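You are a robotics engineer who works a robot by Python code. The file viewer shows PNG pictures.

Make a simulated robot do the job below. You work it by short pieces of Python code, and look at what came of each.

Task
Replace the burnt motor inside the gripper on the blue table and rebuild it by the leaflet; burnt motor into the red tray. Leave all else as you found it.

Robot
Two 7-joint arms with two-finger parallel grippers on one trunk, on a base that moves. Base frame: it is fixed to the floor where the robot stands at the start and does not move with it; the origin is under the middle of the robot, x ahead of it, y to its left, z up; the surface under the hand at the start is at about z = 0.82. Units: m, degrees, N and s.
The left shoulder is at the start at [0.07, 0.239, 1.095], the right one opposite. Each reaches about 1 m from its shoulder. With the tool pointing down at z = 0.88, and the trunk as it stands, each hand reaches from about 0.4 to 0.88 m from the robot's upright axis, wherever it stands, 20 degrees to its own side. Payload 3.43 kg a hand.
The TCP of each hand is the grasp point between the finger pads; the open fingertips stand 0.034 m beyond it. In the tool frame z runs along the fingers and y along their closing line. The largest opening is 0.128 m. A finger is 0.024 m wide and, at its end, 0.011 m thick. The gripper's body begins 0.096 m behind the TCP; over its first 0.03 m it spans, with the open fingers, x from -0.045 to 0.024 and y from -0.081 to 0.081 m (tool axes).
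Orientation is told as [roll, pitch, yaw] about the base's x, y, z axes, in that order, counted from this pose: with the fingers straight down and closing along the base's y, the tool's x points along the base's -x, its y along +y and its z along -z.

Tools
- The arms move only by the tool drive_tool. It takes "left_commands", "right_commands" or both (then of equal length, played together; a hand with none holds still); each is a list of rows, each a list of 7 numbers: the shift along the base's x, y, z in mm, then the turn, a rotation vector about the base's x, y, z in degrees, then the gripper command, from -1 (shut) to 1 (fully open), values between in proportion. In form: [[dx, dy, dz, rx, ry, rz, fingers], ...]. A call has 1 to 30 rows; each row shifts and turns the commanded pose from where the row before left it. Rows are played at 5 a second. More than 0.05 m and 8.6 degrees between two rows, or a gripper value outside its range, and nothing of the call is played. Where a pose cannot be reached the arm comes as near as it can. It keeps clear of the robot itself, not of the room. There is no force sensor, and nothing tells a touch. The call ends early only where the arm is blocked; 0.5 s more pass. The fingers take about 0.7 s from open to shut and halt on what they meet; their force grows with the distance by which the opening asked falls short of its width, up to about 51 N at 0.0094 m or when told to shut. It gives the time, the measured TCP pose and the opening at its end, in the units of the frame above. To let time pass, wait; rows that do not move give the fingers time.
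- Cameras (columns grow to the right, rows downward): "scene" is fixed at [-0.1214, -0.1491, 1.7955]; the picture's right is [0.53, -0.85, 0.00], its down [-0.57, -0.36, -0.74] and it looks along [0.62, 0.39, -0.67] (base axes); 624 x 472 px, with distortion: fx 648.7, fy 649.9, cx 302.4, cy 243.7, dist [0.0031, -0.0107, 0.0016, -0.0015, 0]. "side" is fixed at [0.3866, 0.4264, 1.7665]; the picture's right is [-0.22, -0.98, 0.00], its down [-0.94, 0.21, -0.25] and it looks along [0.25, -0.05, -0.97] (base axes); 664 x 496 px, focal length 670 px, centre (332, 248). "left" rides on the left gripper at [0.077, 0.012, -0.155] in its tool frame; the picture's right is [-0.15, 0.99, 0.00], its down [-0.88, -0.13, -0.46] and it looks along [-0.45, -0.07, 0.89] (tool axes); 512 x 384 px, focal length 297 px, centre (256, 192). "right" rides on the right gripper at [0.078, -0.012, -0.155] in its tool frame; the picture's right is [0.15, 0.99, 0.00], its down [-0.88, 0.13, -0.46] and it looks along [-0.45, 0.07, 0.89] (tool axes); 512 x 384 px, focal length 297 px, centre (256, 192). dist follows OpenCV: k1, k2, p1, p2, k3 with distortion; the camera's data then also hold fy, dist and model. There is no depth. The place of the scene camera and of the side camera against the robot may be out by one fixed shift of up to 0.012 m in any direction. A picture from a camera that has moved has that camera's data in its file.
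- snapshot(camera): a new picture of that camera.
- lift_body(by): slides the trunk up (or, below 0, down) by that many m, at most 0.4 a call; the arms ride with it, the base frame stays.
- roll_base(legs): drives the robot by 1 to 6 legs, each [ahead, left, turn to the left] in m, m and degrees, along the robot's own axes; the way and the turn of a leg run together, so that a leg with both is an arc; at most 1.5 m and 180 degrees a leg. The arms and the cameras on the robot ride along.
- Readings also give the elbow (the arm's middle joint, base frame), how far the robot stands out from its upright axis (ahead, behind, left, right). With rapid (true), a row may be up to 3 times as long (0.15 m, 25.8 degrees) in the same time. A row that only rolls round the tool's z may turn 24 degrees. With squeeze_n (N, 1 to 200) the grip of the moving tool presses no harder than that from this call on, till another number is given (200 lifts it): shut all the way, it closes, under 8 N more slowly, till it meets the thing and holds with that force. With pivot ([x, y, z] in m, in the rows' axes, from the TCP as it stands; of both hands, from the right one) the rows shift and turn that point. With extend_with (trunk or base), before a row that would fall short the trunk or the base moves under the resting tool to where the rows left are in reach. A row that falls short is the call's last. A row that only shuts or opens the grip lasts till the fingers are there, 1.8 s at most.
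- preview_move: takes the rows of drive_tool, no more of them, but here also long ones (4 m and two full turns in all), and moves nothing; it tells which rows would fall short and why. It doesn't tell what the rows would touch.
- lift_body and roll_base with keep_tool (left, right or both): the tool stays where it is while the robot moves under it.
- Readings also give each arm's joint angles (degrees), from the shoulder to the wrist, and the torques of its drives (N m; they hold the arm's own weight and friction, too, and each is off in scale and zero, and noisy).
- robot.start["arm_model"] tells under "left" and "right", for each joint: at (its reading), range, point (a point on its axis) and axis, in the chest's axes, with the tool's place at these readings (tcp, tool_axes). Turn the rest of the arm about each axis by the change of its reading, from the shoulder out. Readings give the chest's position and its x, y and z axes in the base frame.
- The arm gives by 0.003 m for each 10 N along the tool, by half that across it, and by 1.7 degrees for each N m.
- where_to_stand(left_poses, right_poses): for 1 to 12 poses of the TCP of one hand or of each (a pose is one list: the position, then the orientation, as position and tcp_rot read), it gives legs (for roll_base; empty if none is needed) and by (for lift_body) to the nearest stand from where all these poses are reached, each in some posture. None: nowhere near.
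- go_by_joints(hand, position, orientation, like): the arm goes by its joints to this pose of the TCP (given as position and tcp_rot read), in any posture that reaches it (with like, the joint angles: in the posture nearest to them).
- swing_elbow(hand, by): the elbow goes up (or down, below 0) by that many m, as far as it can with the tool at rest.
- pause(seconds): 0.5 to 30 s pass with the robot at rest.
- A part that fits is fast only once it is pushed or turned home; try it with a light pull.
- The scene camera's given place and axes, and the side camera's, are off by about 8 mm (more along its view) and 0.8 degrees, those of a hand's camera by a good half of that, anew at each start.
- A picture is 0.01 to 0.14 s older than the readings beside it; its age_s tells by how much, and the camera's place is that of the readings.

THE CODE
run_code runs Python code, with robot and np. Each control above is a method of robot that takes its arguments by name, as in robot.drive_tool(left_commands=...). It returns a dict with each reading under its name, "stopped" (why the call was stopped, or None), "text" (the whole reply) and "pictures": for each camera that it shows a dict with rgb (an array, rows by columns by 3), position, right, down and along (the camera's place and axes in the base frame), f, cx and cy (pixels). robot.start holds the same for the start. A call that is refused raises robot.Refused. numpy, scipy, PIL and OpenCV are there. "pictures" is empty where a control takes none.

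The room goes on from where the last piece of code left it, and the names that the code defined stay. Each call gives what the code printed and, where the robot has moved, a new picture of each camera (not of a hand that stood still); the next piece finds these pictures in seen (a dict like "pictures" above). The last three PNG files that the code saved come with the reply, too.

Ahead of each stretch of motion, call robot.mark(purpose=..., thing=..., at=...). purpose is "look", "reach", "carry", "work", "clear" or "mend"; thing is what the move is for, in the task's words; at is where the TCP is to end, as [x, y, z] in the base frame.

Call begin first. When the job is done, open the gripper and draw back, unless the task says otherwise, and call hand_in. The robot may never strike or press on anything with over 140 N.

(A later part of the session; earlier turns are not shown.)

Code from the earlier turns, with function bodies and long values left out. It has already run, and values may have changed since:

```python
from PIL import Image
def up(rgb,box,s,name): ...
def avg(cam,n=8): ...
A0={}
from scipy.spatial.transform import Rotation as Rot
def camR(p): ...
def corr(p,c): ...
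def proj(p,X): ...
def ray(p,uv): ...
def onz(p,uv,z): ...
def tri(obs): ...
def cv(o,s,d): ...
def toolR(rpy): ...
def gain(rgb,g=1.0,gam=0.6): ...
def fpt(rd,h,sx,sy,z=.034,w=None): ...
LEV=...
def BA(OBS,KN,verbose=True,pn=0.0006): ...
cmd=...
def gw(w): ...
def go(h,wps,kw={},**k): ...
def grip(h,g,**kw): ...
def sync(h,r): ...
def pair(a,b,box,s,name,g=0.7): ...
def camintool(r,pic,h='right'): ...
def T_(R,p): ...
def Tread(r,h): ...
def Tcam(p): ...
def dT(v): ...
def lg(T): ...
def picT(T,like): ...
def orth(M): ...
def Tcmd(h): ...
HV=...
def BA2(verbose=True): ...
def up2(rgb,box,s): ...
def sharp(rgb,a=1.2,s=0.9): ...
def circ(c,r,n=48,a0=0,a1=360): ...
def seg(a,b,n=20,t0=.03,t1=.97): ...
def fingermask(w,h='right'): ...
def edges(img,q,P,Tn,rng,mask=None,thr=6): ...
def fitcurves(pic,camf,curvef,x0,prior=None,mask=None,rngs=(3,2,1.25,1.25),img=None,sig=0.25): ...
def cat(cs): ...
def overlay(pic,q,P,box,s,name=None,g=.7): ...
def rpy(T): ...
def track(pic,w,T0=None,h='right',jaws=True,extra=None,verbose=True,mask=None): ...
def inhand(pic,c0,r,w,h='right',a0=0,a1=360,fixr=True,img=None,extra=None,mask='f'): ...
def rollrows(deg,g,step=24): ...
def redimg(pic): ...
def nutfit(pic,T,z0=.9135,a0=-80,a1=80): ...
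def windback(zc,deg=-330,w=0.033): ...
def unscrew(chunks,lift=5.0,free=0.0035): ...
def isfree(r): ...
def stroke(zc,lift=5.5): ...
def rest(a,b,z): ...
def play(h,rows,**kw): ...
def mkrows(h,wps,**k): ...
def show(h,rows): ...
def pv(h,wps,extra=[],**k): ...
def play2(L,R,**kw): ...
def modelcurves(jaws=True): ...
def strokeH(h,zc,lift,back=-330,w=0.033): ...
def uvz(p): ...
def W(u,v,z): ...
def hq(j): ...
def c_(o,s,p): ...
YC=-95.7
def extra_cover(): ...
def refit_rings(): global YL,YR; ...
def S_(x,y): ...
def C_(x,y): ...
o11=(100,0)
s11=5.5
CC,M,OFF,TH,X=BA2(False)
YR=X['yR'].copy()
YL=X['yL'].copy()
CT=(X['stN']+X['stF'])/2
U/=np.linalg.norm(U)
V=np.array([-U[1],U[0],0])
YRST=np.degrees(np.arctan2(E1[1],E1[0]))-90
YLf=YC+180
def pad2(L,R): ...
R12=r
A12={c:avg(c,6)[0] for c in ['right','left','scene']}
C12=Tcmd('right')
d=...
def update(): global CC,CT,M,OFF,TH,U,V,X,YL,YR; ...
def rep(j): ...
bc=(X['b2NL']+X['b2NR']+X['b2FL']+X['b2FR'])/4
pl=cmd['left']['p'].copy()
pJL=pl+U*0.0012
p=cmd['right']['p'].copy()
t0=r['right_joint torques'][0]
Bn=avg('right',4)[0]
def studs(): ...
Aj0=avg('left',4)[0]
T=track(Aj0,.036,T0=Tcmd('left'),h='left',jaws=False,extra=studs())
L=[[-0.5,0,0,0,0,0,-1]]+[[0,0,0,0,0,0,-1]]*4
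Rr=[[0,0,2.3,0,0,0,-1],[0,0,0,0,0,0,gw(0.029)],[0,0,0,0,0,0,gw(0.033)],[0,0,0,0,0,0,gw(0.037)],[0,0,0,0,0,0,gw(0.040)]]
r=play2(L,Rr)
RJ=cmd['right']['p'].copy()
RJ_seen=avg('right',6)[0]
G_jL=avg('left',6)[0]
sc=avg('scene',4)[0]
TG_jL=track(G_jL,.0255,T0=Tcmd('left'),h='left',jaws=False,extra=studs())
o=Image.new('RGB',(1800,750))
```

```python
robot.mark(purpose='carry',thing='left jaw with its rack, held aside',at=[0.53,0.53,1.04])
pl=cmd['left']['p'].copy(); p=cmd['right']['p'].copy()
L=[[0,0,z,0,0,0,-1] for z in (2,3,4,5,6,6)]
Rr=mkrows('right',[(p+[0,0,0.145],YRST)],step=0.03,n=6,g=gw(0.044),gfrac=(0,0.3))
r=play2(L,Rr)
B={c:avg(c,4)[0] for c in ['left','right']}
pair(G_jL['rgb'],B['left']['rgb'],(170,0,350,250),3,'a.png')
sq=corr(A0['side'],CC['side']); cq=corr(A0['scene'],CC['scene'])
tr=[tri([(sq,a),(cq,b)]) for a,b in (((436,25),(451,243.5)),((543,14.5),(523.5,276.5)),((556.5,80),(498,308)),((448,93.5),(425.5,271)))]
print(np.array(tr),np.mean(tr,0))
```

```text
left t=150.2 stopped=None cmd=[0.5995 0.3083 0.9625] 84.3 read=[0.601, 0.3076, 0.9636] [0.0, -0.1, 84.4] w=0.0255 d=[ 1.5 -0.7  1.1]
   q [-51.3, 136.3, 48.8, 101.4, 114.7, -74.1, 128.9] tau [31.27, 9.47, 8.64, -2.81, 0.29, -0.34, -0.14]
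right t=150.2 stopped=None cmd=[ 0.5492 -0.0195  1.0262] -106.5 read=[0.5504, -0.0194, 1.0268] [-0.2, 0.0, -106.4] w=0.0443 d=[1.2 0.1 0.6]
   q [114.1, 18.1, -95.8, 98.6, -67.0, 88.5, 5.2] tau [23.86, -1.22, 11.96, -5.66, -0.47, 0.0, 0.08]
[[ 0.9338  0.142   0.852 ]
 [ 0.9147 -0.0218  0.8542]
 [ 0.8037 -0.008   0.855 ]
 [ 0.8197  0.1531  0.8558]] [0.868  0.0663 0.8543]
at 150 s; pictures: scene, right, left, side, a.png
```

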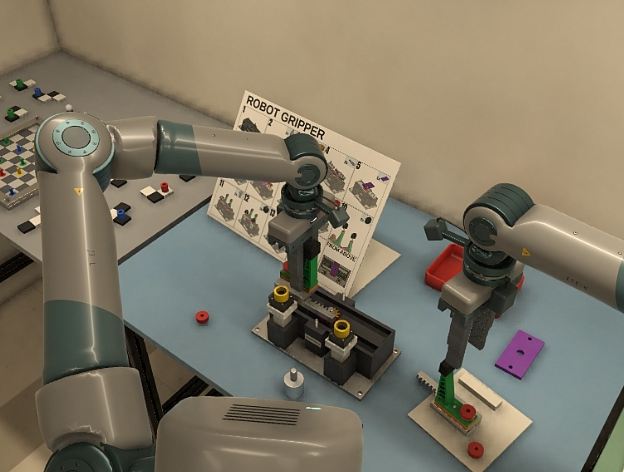

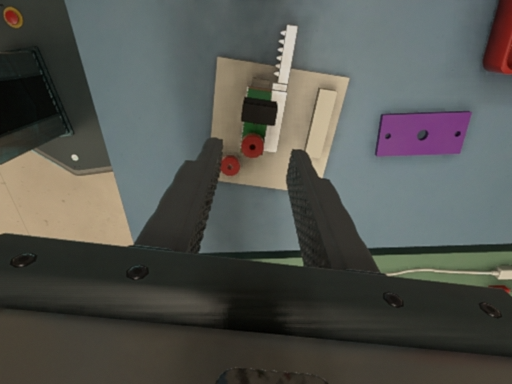

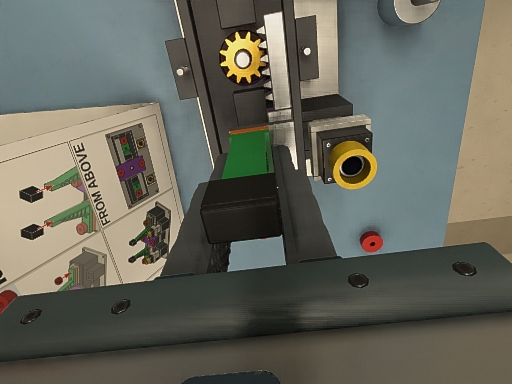

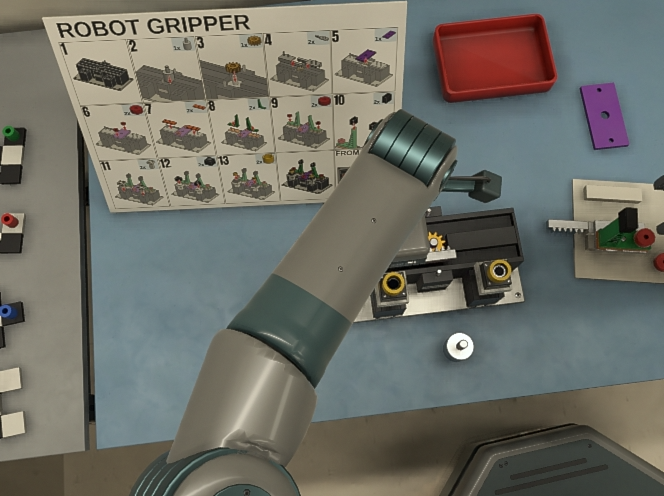

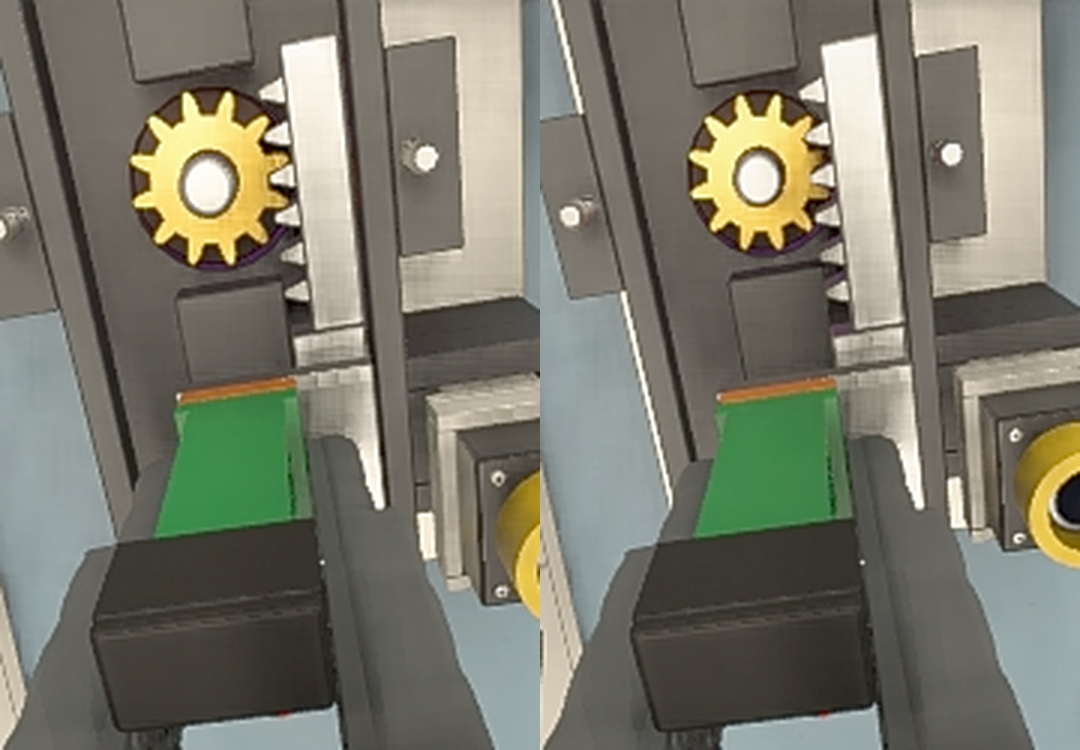

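```python
def pv(h,wps,**k):
    rows=mkrows(h,wps,step=0.1,rstep=25,ease=False,**k)
    return robot.preview_move(**{h+'_commands':rows})['text']
for xy in ((0.84,0.02),(0.85,0.04),(0.868,0.066)):
    print(xy,pv('right',[((0.7,0.0,1.0),YC),((*xy,0.96),YC),((*xy,0.905),YC)]))
for pit in (-10,-15,-25):
    print(pit,pv('right',[((0.7,0.0,1.0),YC),((0.845,0.05,0.96),Rot.from_euler('zy',[YC,pit],degrees=True).as_euler('xyz',degrees=True)),((0.845,0.05,0.905),None)]))
print(pv('right',[((0.456,0.235,1.0),YC),((0.456,0.235,0.895),YC)]))
print(robot.where_to_stand(right_poses=[[0.86,0.06,0.90,0,0,YC],[0.456,0.235,0.9,0,0,YC],[0.592,0.243,0.92,0,0,YC]]))
```

```text
(0.84, 0.02) right hand would fall short: row 3, 4 (row 3: the arm is stretched; short by 0.02 m and 0.0 degrees; no clear posture reaches the last pose from here; it does with the base 0.2 m ahead and 0.0 to the left; it does with the tool turned by [19.0, -23.0, 0.0] degrees about the base axes; with extend_with the robot looks for a place from which the rows are in reach)
(0.85, 0.04) right hand would fall short: row 3, 4 (row 3: the arm is stretched; short by 0.033 m and 0.0 degrees; no clear posture reaches the last pose from here; it does with the base 0.2 m ahead and 0.0 to the left; with extend_with the robot looks for a place from which the rows are in reach)
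(0.868, 0.066) right hand would fall short: row 3, 4 (row 3: the arm is stretched; short by 0.052 m and 0.0 degrees; no clear posture reaches the last pose from here; it does with the base 0.2 m ahead and 0.0 to the left; with extend_with the robot looks for a place from which the rows are in reach)
-10 right hand would fall short: row 4 (row 4: the arm is stretched; short by 0.074 m and 2.0 degrees; no clear posture reaches the last pose from here; it does with the base 0.1 m ahead and 0.0 to the left; it does with the tool turned by [19.0, -23.0, 3.0] degrees about the base axes; with extend_with the robot looks for a place from which the rows are in reach)
-15 right hand would fall short: row 4 (row 4: the arm is stretched; short by 0.015 m and 1.0 degrees; no clear posture reaches the last pose from here; it does with the base 0.1 m ahead and 0.0 to the left; it does with the tool turned by [18.0, -23.0, 5.0] degrees about the base axes; with extend_with the robot looks for a place from which the rows are in reach)
-25 every row is in reach
every row is in reach
{'stopped': None, 'text': 'legs: [[0.225, 0.15, 0.0]]\nby: 0.0', 'legs': [[0.225, 0.15, 0.0]], 'by': 0.0, 'pictures': {}}
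at 150 s; pictures: scene, side
```

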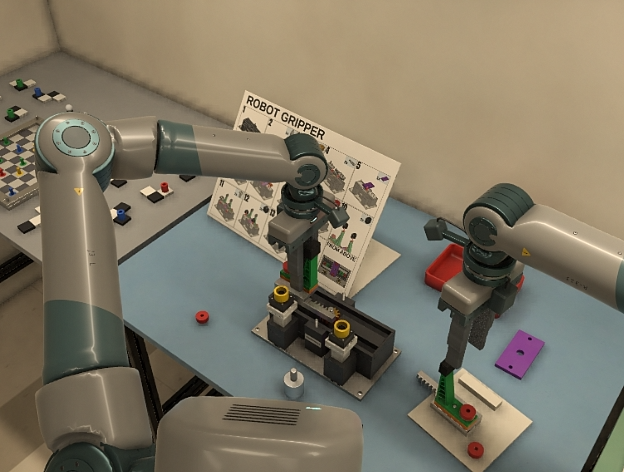

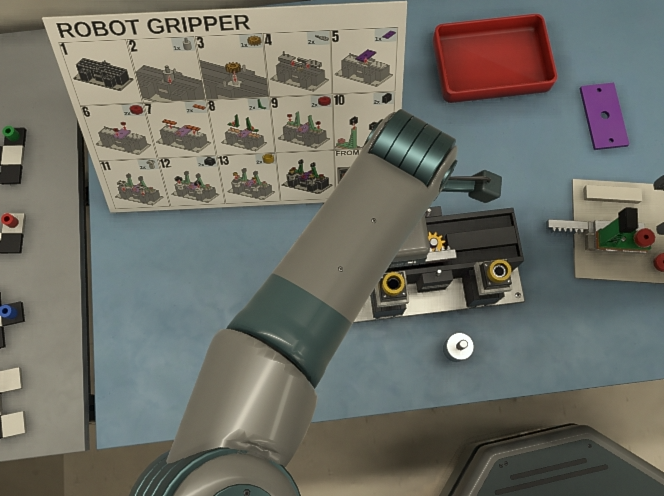

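```python
pl=cmd['left']['p'].copy()
L=mkrows('left',[((pl[0],pl[1],1.045),YLf),((0.55,0.54,1.05),YLf)],step=0.035,rstep=7,blend=0.015)
pM=W(0.0,-0.0006,0.9265)-[0.0015,0.0017,0]
Rr=mkrows('right',[((pM[0],pM[1]-0.03,1.03),YC),((pM[0],pM[1],1.0),YC),((pM[0],pM[1],0.955),YC)],step=0.03,rstep=7,blend=0.02,g=gw(0.024))
Rr=[[0,0,0,0,0,0,cmd['right']['g']]]*3+Rr
L,Rr=pad2(L,Rr); print(len(L))
t=robot.preview_move(left_commands=L,right_commands=Rr)['text']; print(t); assert 'every row' in t
robot.mark(purpose='reach',thing='burnt motor (left hand holds the left jaw aside)',at=pM.tolist())
r=play2(L,Rr)
R13=r; A13={c:avg(c,8)[0] for c in ['right','scene','side']}; C13=Tcmd('right')
o=Image.new('RGB',(1900,1080)); o.paste(up2(gain(A13['right']['rgb'],1,.7),(110,0,380,270),4),(0,0)); o.paste(up2(gain(A13['scene']['rgb'],1,.6),(295,275,375,355),10),(1090,0)); o.save('a.png')
```

```text
15
every row is in reach
left t=154.0 stopped=None cmd=[0.55 0.54 1.05] 84.3 read=[0.5492, 0.5392, 1.052] [-0.1, -0.1, 84.4] w=0.0255 d=[-0.8 -0.8  2. ]
   q [-36.8, 116.2, 45.0, 89.6, 110.4, -94.9, 102.6] tau [22.85, 22.5, 9.06, -2.24, 0.19, -0.26, -0.1]
right t=154.0 stopped=None cmd=[0.5906 0.2408 0.955 ] -95.7 read=[0.5923, 0.2418, 0.9541] [0.1, -0.1, -95.7] w=0.0243 d=[ 1.7  1.  -0.9]
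   q [105.0, -19.4, -97.7, 53.7, -71.5, 88.2, -12.7] tau [23.43, 3.54, 9.8, -4.43, -0.53, -0.18, 0.01]
at 154 s; pictures: scene, right, left, side, a.png
```

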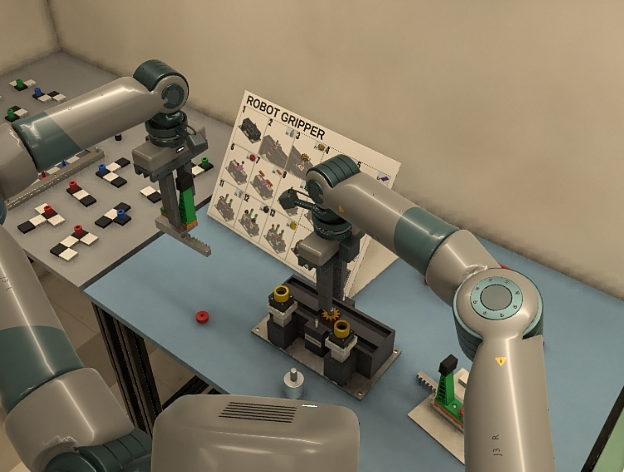

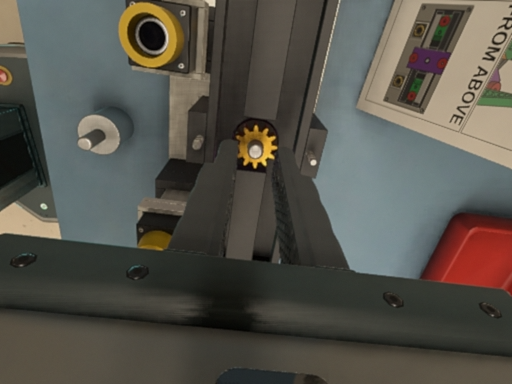

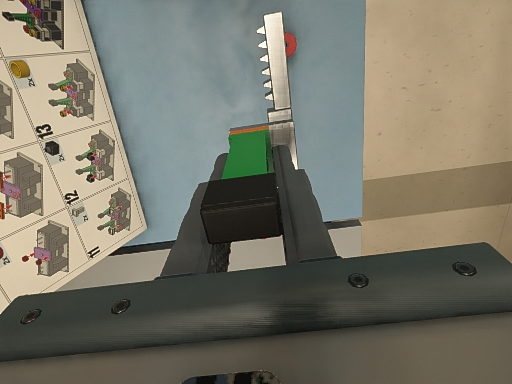

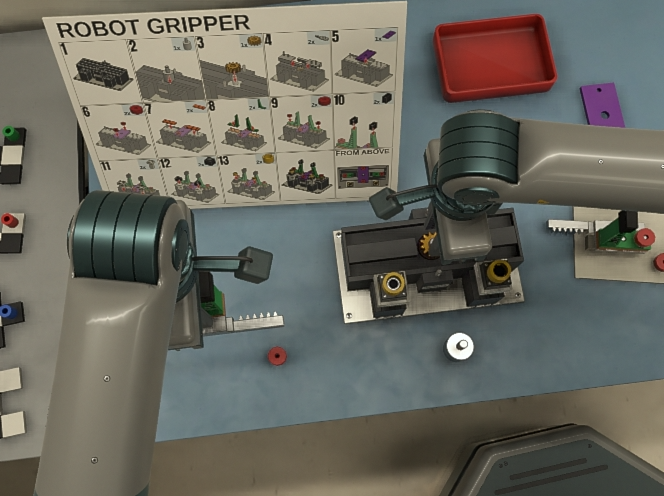

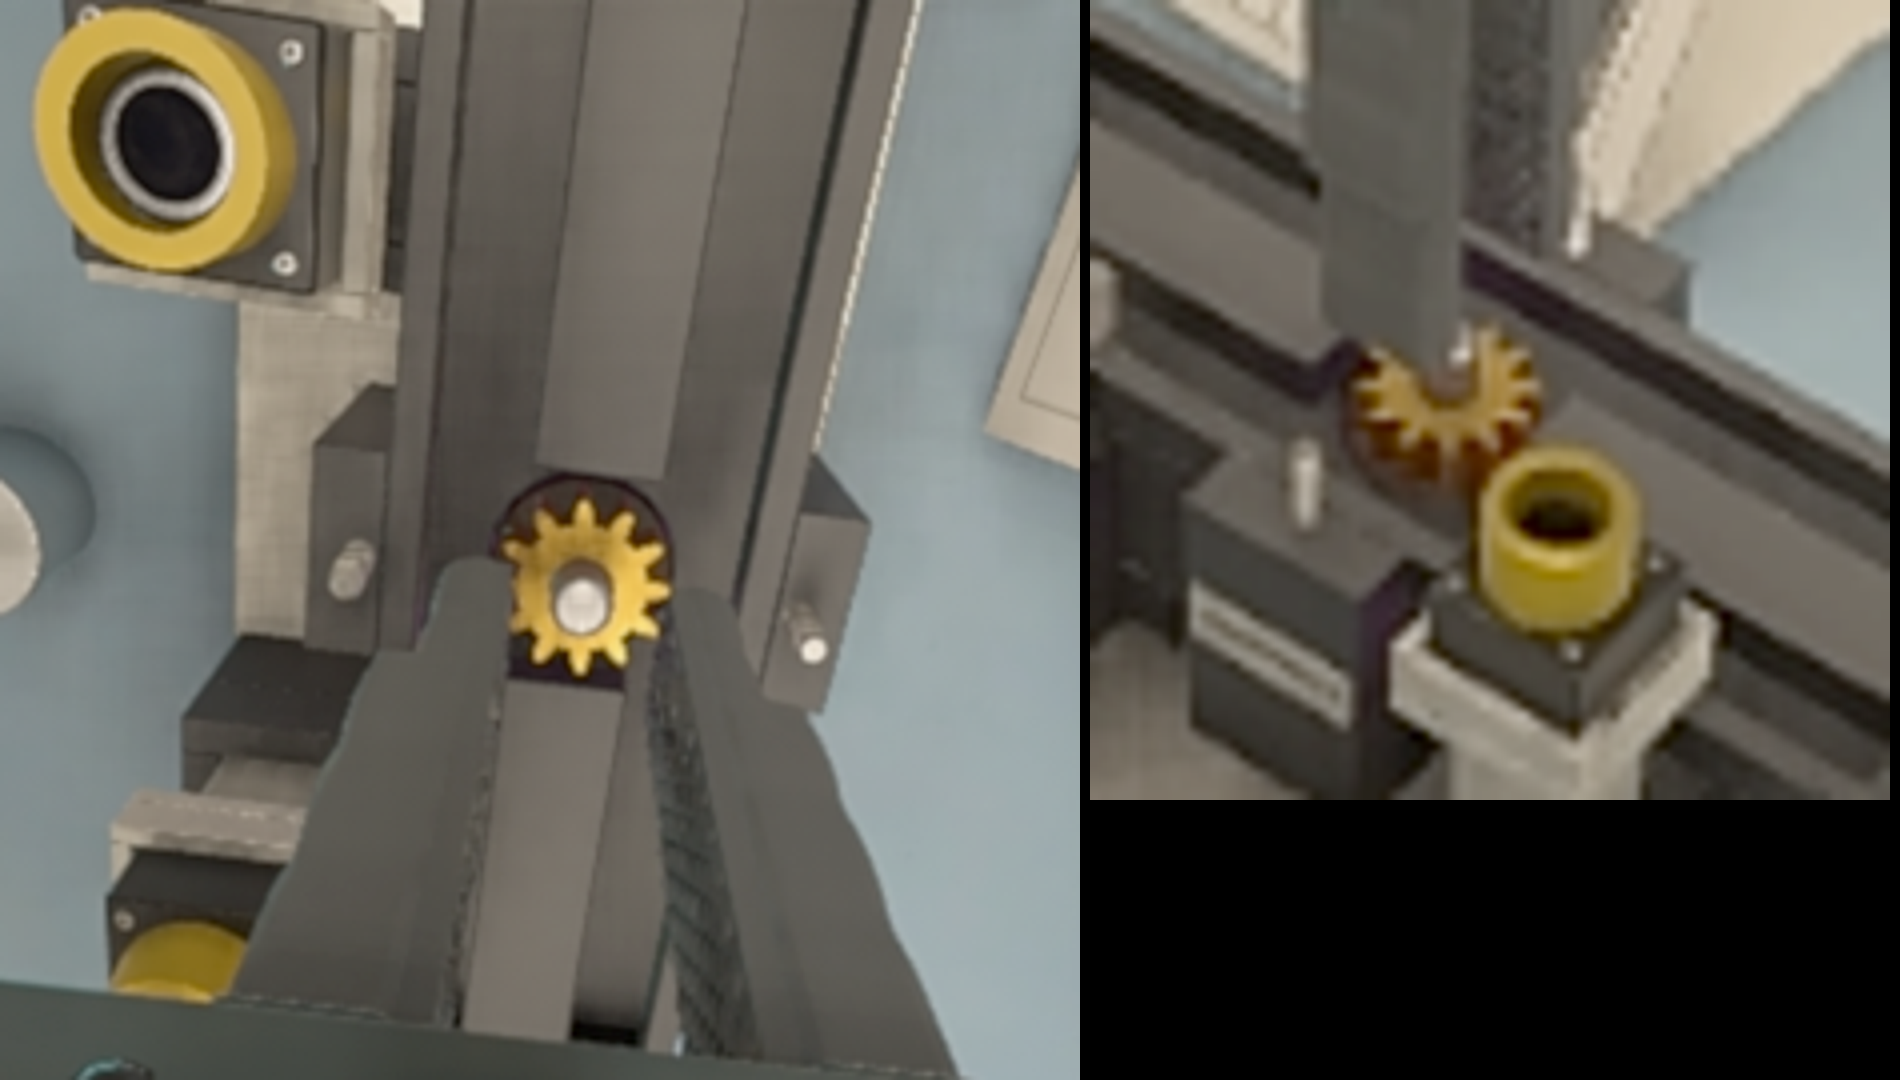

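```python
d=cv((110,0),4,dict(yL=(153,138),qL3=(286,263),qL4=(291,50),qR2=(123,919),stN=(343,584),stF=(813,650),shaft=(580,607),bkFL=(872,520),bkFR=(822,714),bkNL=(313,446),g0=(669,592),g90=(585,497),g270=(580,677),ribL1=(537,464),ribL2=(662,481),ribR1=(507,680),ribR2=(623,690)))
HV.append(dict(h='right',pic=A13['right'],rd=R13,d=d,cmd=C13))
HV[10]['d'].update(cv(o11,s11,dict(g0=(1046,262),g90=(931,103),g270=(913,390),ribR1=(816,400),ribR2=(977,420))))
HV[9]['d'].update(cv((60,0),4,dict(qL4=(506,75))))
LEV.append(['g0','g90','g270'])
update(); rep(-1)
for k in ['shaft','g0','g90','g270','ribR1','ribR2','bkFL','bkNL','stN','mS','mB']: print(k,uvz(X[k]),end='; ')
print(); print(np.linalg.inv(TH[-1])@np.r_[X['shaft'],1]); print(X['mS'],X['mB'])
```

```text
CT [0.5922 0.2431 0.9102] -5.785815034210996
[0.5922 0.2426 0.9548] [  0.0806  -0.0199 -95.6934] [  0.1  -0.5 954.8] {'yL': 0.6, 'qL3': 0.5, 'qL4': 0.0, 'qR2': 0.2, 'stN': 0.2, 'stF': 0.1, 'shaft': 0.4, 'bkFL': 0.3, 'bkFR': 0.1, 'bkNL': 0.9, 'g0': 0.5, 'g90': 0.1, 'g270': 0.8, 'ribR1': 0.1, 'ribR2': 0.1}
shaft [  0.2  -0.8 902.1]; g0 [ 17.    0.  890.1]; g90 [ -1.6  16.2 890.2]; g270 [  2.1 -19.  890.3]; ribR1 [-11.7 -22.1 890.4]; ribR2 [ 11.5 -21.6 888.7]; bkFL [ 51.4  19.6 891.5]; bkNL [-51.2  19.3 891.9]; stN [-41.7   0.  910.1]; mS [-134.5  -21.7  878.7]; mB [-134.9  -21.9  853.6]; 
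[-0.0003  0.      0.0527  1.    ]
[0.4562 0.235  0.8787] [0.4558 0.2348 0.8536]
at 154 s; pictures: none, as the robot has not moved
```

```python
p=cmd['right']['p'].copy(); pM=p+[0,0,-0.0265]
r=go('right',[(pM,YC)],step=0.012,g=gw(0.020))
r=grip('right',-1)
G_m=avg('right',8)[0]; C_m=cmd['right']['p'].copy()
def studs(): return cat([seg(X['bkFL'],X['bkFR'],12),seg(X['bkNL'],X['bkNR'],12),seg(W(-.037,-.117,X['hNR'][2]),W(-.037,.117,X['hNR'][2]),24),seg(X['hFR'],X['hFL'],24),circ(X['stN'],.0022,10),circ(X['stF'],.0022,10)])
TG_m=track(G_m,.01,T0=Tcmd('right'),jaws=False,extra=studs()); print(uvz(TG_m[:3,3]))
BM=np.array([0.72,0.07,0.905])
robot.mark(purpose='carry',thing='burnt motor with the gear, out to the table',at=BM.tolist())
r=go('right',[(pM+[0,0,0.006],YC)],step=0.003,ease=False)
B={c:avg(c,6)[0] for c in ['right','scene']}
pair(G_m['rgb'],B['right']['rgb'],(180,100,340,220),5,'a.png')
```

```text
t=155.6 stopped=None cmd=[0.5906 0.2408 0.9285] [  0.    0.  -95.7] read=[0.5931, 0.2413, 0.9287] [0.0, -0.3, -95.7] w=0.0204 d=[2.5 0.5 0.2]
   q [102.9, -19.2, -99.0, 54.7, -72.6, 86.5, -12.1] tau [24.59, 1.64, 10.01, -5.98, -0.54, -0.25, 0.13] chest [0.0042, 0.0027, 1.0953]
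t=156.6 stopped=None cmd=[0.5906 0.2408 0.9285] [  0.    0.  -95.7] read=[0.5929, 0.2415, 0.9288] [0.0, -0.3, -95.7] w=0.0108 d=[2.3 0.7 0.3]
   q [102.9, -19.2, -99.0, 54.7, -72.6, 86.5, -12.1] tau [23.98, 3.56, 10.12, -5.86, -0.39, -0.08, -0.06] chest [0.0042, 0.0028, 1.0953]
track [0.5922 0.2421 0.9283] [ -0.    -0.48 -95.68] tip [0.5922 0.2419 0.9003] n 126 err 0.15
[  0.1  -0.9 928.3]
t=157.5 stopped=None cmd=[0.5906 0.2408 0.9345] [  0.    0.  -95.7] read=[0.5937, 0.2416, 0.9334] [-0.1, -0.3, -95.8] w=0.0108 d=[ 3.1  0.8 -1.1]
   q [103.3, -19.3, -98.7, 54.5, -72.4, 86.9, -12.3] tau [26.26, 1.65, 9.77, -5.29, -0.57, 0.17, 0.0] chest [0.0044, 0.0029, 1.0953]
at 158 s; pictures: scene, right, side, a.png
```

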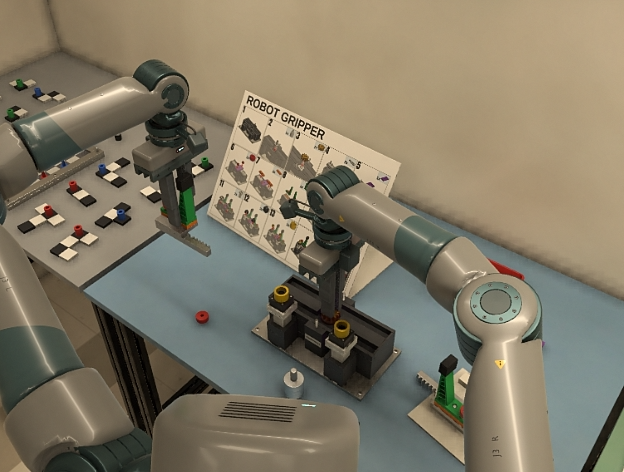

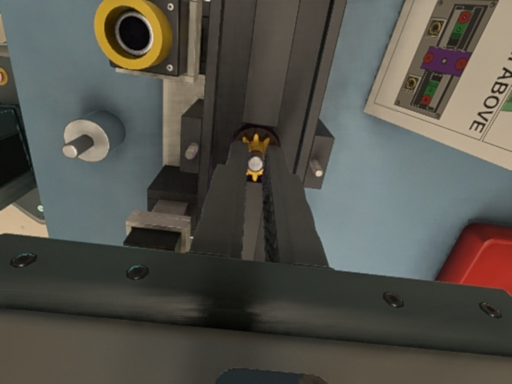

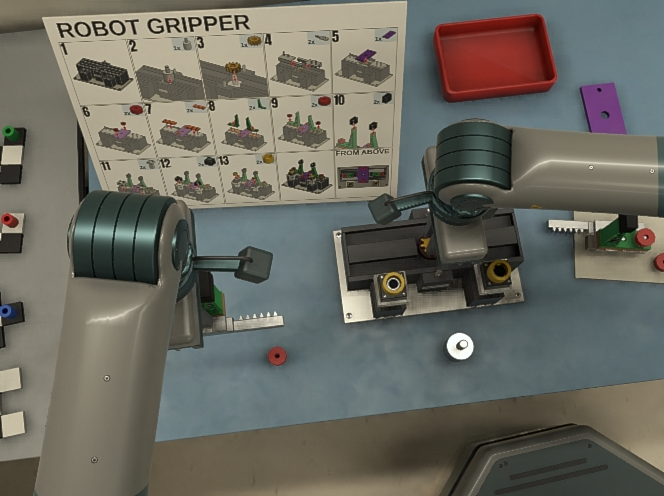

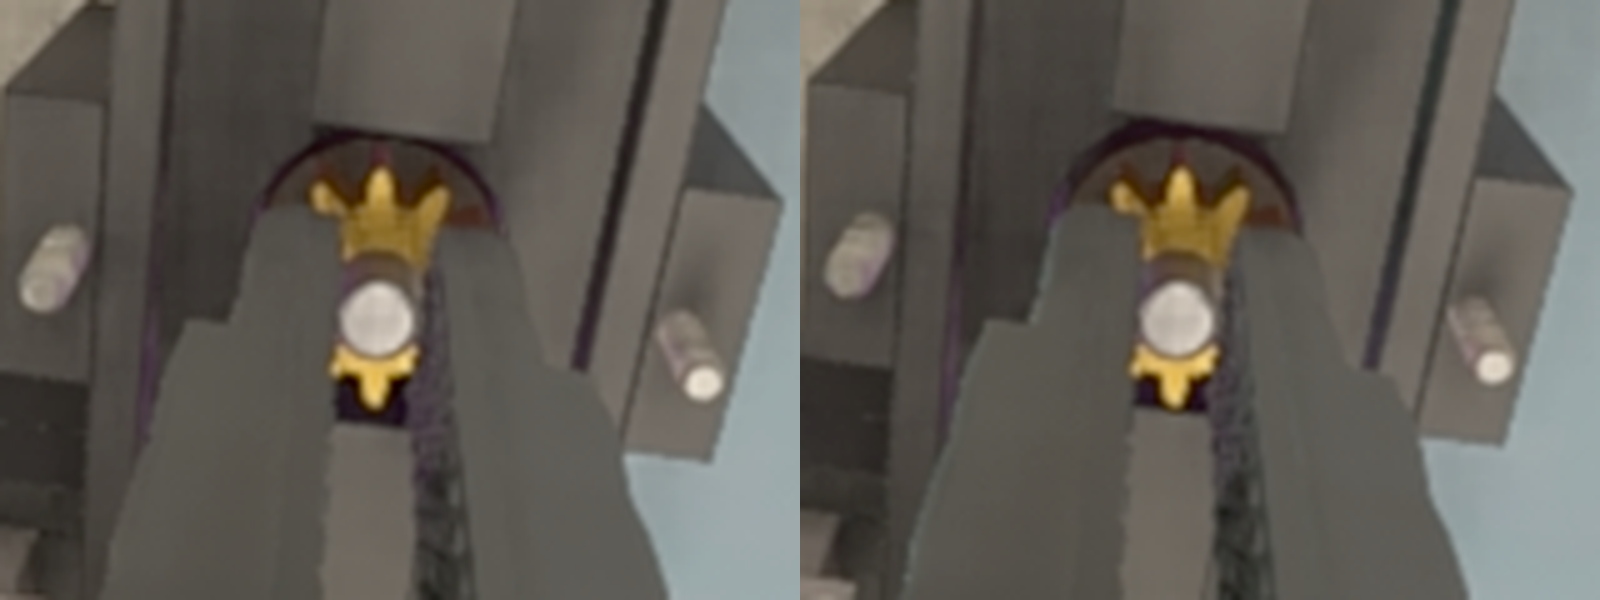

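```python
r=go('right',[(pM+[0,0,0.042],YC)],step=0.009,ease=False)
assert not r['stopped'] and r['right_gripper_width']>0.009 and r['right_position'][2]>pM[2]+0.038
rows=mkrows('right',[((pM[0],pM[1],1.03),YC),((BM[0],BM[1],1.02),YC),((BM[0],BM[1],0.912),YC)],step=0.03,blend=0.03)
t=robot.preview_move(right_commands=rows)['text']; assert 'every row' in t,t
r=play('right',rows); t0=r['right_joint torques'][0]
r=play('right',[[0,0,-3.5,0,0,0,-1],[0,0,-2.5,0,0,0,-1]])
for i in range(4):
    if r['right_joint torques'][0]<t0-2.0: break
    r=play('right',[[0,0,-1.7,0,0,0,-1]])
B={c:avg(c,6)[0] for c in ['right','scene','side']}
o=Image.new('RGB',(1900,800)); o.paste(up2(gain(B['side']['rgb'],1,.6),(395,200,475,290),8),(0,0)); o.paste(up2(gain(B['scene']['rgb'],1,.6),(295,280,365,350),9),(650,0)); o.paste(up2(gain(B['scene']['rgb'],1,.6),(415,270,485,350),8),(1290,0)); o.save('a.png')
```

```text
t=159.2 stopped=None cmd=[0.5906 0.2408 0.9705] [  0.    0.  -95.7] read=[0.5936, 0.2405, 0.9707] [-0.1, -0.4, -95.8] w=0.0108 d=[ 3.  -0.3  0.2]
   q [106.0, -19.6, -96.8, 52.4, -70.8, 89.9, -13.5] tau [25.44, 3.48, 10.54, -5.87, -0.51, -0.12, 0.01] chest [0.0045, 0.0028, 1.0953]
t=162.4 stopped=None cmd=[0.72  0.07  0.912] [  0.    0.  -95.7] read=[0.7227, 0.0707, 0.9123] [-0.1, -0.4, -95.7] w=0.0108 d=[2.7 0.7 0.3]
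   q [99.0, -4.1, -99.6, 50.3, -76.8, 88.0, -31.2] tau [29.83, 0.85, 10.75, -4.93, -0.64, -0.21, -0.01] chest [0.0061, 0.0012, 1.0947]
t=163.2 stopped=None cmd=[0.72  0.07  0.906] [  0.    0.  -95.7] read=[0.7218, 0.0706, 0.9073] [-0.1, -0.4, -95.8] w=0.0108 d=[1.8 0.6 1.3]
   q [98.5, -4.1, -99.8, 50.5, -77.1, 87.6, -31.0] tau [30.16, 0.52, 10.51, -5.36, -0.53, -0.25, 0.16] chest [0.0061, 0.0013, 1.0947]
t=163.5 stopped=None cmd=[0.72   0.07   0.9043] [  0.    0.  -95.7] read=[0.7216, 0.0707, 0.9069] [-0.1, -0.4, -95.8] w=0.0108 d=[1.6 0.7 2.6]
   q [98.5, -4.1, -99.8, 50.5, -77.1, 87.6, -31.0] tau [29.07, 0.13, 9.08, -6.16, -0.65, -0.07, 0.11] chest [0.006, 0.0013, 1.0947]
t=164.2 stopped=None cmd=[0.72   0.07   0.9026] [  0.    0.  -95.7] read=[0.7214, 0.0705, 0.9049] [0.0, -0.2, -95.7] w=0.0108 d=[1.4 0.5 2.3]
   q [98.4, -3.7, -99.8, 51.1, -77.2, 87.3, -30.8] tau [27.01, 0.2, 7.97, -4.68, -0.66, 0.06, 0.03] chest [0.0056, 0.0013, 1.0948]
at 164 s; pictures: scene, right, side, a.png
```

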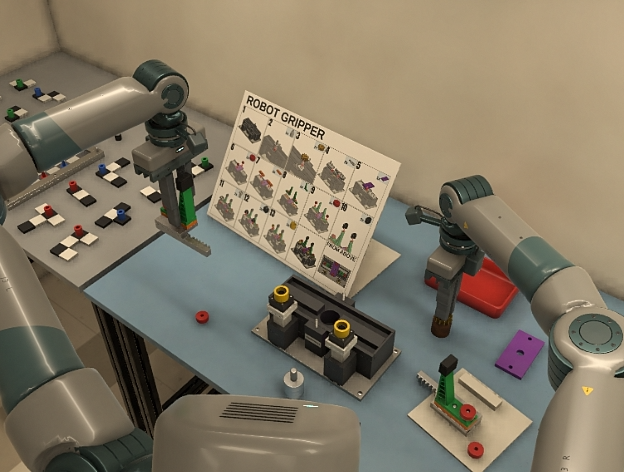

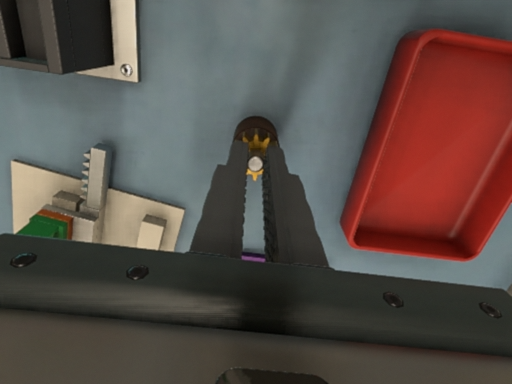

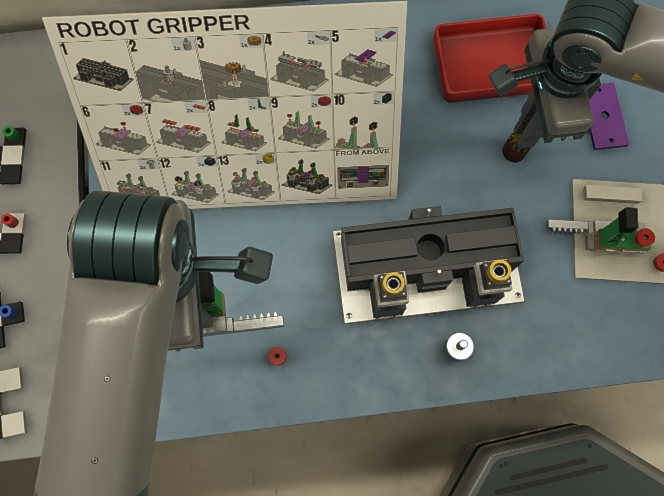

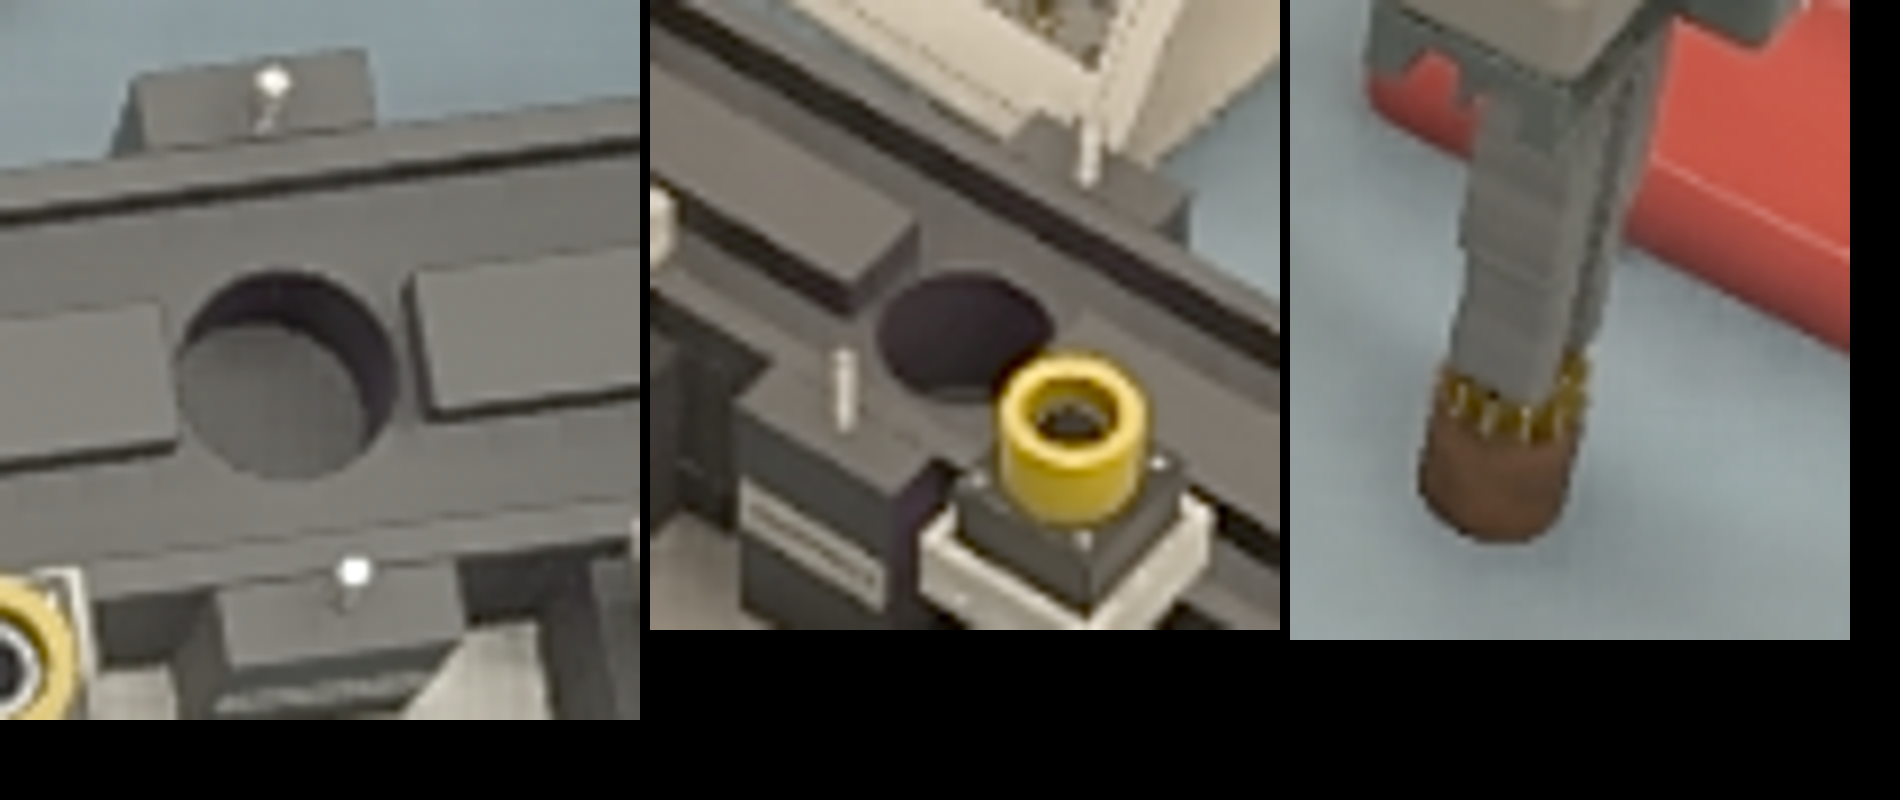

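```python
BM=cmd['right']['p'].copy()
robot.mark(purpose='clear',thing='burnt motor on the table',at=[float(BM[0]),float(BM[1]),1.0])
r=play('right',[[0,0,1.5,0,0,0,gw(0.016)],[0,0,0.5,0,0,0,gw(0.022)],[0,0,2,0,0,0,gw(0.026)]])
BM_seen=avg('right',6)[0]; BM_rd=r; BM_cmd=Tcmd('right')
mS=X['mS']; pN2=np.array([mS[0]-0.0012,mS[1]-0.0015,0.8962])
robot.mark(purpose='reach',thing='new motor',at=pN2.tolist())
p=cmd['right']['p'].copy()
rows=mkrows('right',[((p[0],p[1],0.99),YC),((0.62,0.14,1.035),YC),((pN2[0],pN2[1],1.03),YC),((pN2[0],pN2[1],0.925),YC)],step=0.038,blend=0.025)
t=robot.preview_move(right_commands=rows)['text']; assert 'every row' in t,t
r=play('right',rows)
R14=r; A14={c:avg(c,8)[0] for c in ['right']}; C14=Tcmd('right')
o=Image.new('RGB',(1900,900)); o.paste(up2(gain(A14['right']['rgb'],1,.8),(200,0,512,260),3.4),(0,0)); o.paste(up2(gain(BM_seen['rgb'],1,.6),(215,105,295,195),10),(1090,0)); o.save('a.png')
```

```text
t=165.3 stopped=None cmd=[0.72   0.07   0.9066] [  0.    0.  -95.7] read=[0.7218, 0.0703, 0.9066] [0.0, -0.1, -95.6] w=0.0259 d=[1.8 0.3 0. ]
   q [98.6, -3.7, -99.7, 51.3, -77.1, 87.3, -30.7] tau [28.27, -0.19, 9.38, -5.61, -0.37, -0.18, -0.05] chest [0.0058, 0.0012, 1.0947]
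t=168.7 stopped=None cmd=[0.455  0.2335 0.925 ] [  0.    0.  -95.7] read=[0.4559, 0.2338, 0.9256] [-0.1, -0.2, -95.6] w=0.0259 d=[0.9 0.3 0.6]
   q [107.9, -14.8, -98.2, 84.9, -71.5, 79.3, 12.1] tau [21.34, 4.19, 11.48, -4.67, -0.65, -0.14, -0.03] chest [0.0048, 0.0026, 1.0961]
at 169 s; pictures: scene, right, side, a.png
```

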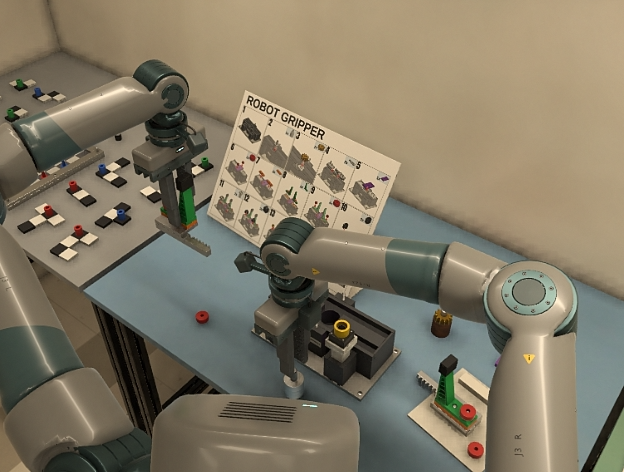

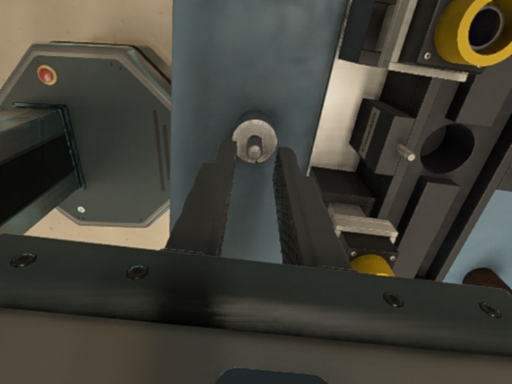

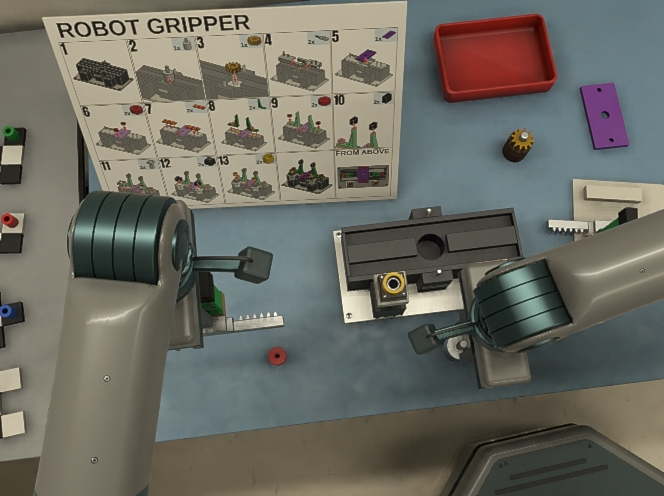

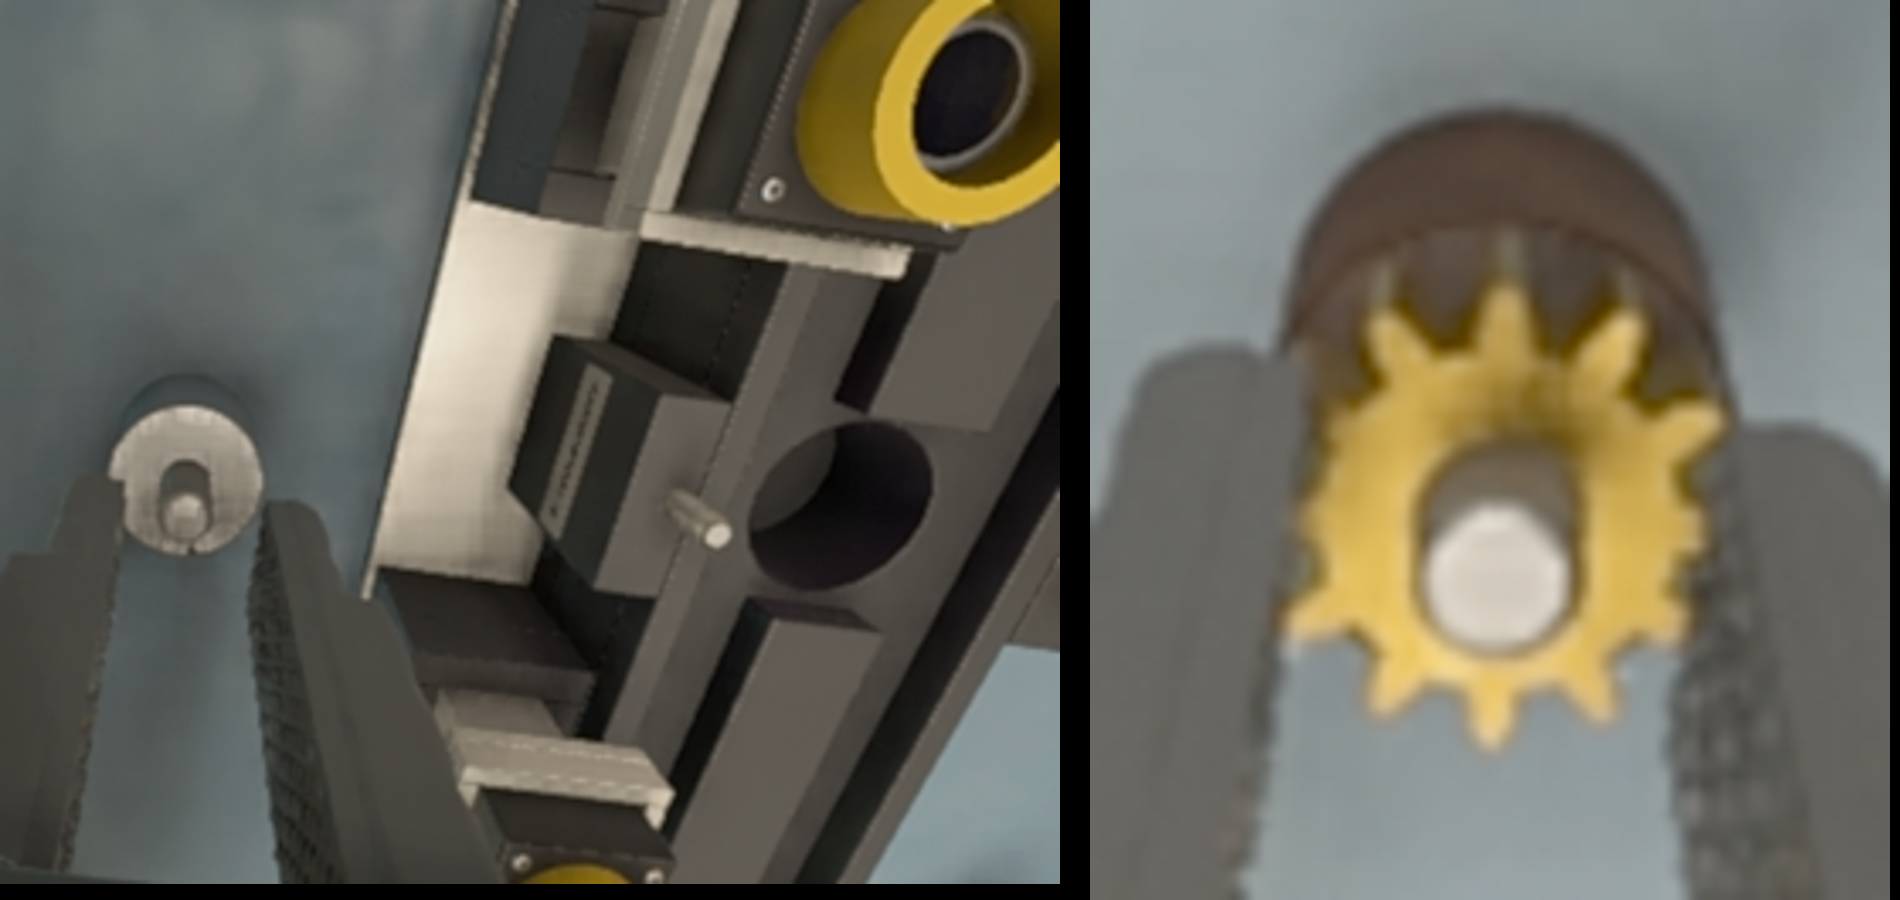

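```python
q=picT(M['right'],A14['right'])
x,n,e=fitcurves(A14['right'],lambda x:q,lambda x:circ([x[0],x[1],0.072],x[2],50),[0,0,.018],None,fingermask(.026),rngs=(3,2,1.25,1)); print('motor in tool',x*1000,n,e)
dxy=(toolR([0,0,YC])@[x[0],x[1],0])
p=cmd['right']['p'].copy(); pN2=np.r_[p[:2]+dxy[:2],0.8962]
r=go('right',[((pN2[0],pN2[1],0.912),YC),(pN2,YC)],step=0.012,g=gw(0.022))
r=grip('right',-1)
robot.mark(purpose='carry',thing='new motor into its well',at=[float(CT[0]),float(CT[1]),0.92])
pW=np.array([C_m[0]+0.0000,C_m[1]+0.0008,0.975])
rows=mkrows('right',[((pN2[0],pN2[1],1.03),YC),((pW[0],pW[1],1.03),YC),(pW,YC)],step=0.03,blend=0.025)
show('right',rows)
t=robot.preview_move(right_commands=rows)['text']; assert 'every row' in t,t
r=play('right',rows)
A15={c:avg(c,8)[0] for c in ['right','scene']}
T=track(A15['right'],.011,T0=Tcmd('right'),jaws=False,extra=studs()); print(uvz(T[:3,3]))
o=Image.new('RGB',(1800,900)); o.paste(up2(gain(A15['right']['rgb'],1,.6),(205,95,305,185),10),(0,0)); o.paste(up2(gain(A15['scene']['rgb'],1,.6),(295,265,365,345),11),(1010,0)); o.save('a.png')
```

```text
motor in tool [ 0.7907 -0.7462 17.5109] 36 0.11850319198840822
t=170.5 stopped=None cmd=[0.4544 0.2343 0.8962] [  0.    0.  -95.7] read=[0.4556, 0.2356, 0.8964] [-0.1, -0.5, -95.8] w=0.0218 d=[1.2 1.3 0.2]
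   q [105.6, -15.5, -100.3, 85.0, -73.4, 77.5, 12.7] tau [22.19, 2.77, 10.85, -5.92, -0.39, -0.07, -0.08] chest [0.0049, 0.0026, 1.0961]
t=171.0 stopped=None cmd=[0.4544 0.2343 0.8962] [  0.    0.  -95.7] read=[0.4553, 0.2359, 0.8967] [0.1, -0.2, -95.6] w=0.0105 d=[0.9 1.6 0.5]
   q [105.7, -15.5, -100.3, 85.2, -73.6, 77.4, 12.9] tau [20.8, 2.15, 11.39, -7.15, -0.77, -0.17, -0.02] chest [0.0047, 0.0025, 1.0961]
[[  0.454   0.234   0.912 -95.7  ]
 [  0.454   0.234   0.94  -95.7  ]
 [  0.454   0.234   0.968 -95.7  ]
 [  0.454   0.234   0.996 -95.7  ]
 [  0.46    0.235   1.023 -95.7  ]
 [  0.486   0.236   1.03  -95.7  ]
 [  0.514   0.238   1.03  -95.7  ]
 [  0.542   0.239   1.03  -95.7  ]
 [  0.57    0.241   1.03  -95.7  ]
 [  0.59    0.242   1.013 -95.7  ]
 [  0.591   0.242   0.985 -95.7  ]
 [  0.591   0.242   0.975 -95.7  ]]
t=173.9 stopped=None cmd=[0.5906 0.2416 0.975 ] [  0.    0.  -95.7] read=[0.5924, 0.2431, 0.9755] [0.2, -0.1, -95.6] w=0.0105 d=[1.8 1.5 0.5]
   q [106.2, -19.7, -96.3, 52.5, -71.2, 89.9, -13.2] tau [25.07, 4.24, 10.35, -5.72, -0.59, -0.21, -0.04] chest [0.0053, 0.0028, 1.0961]
track [0.5924 0.2436 0.9739] [  0.22  -0.67 -95.61] tip [0.5925 0.2433 0.9459] n 181 err 0.13
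[  0.2   0.6 973.9]
at 174 s; pictures: scene, right, side, a.png
```

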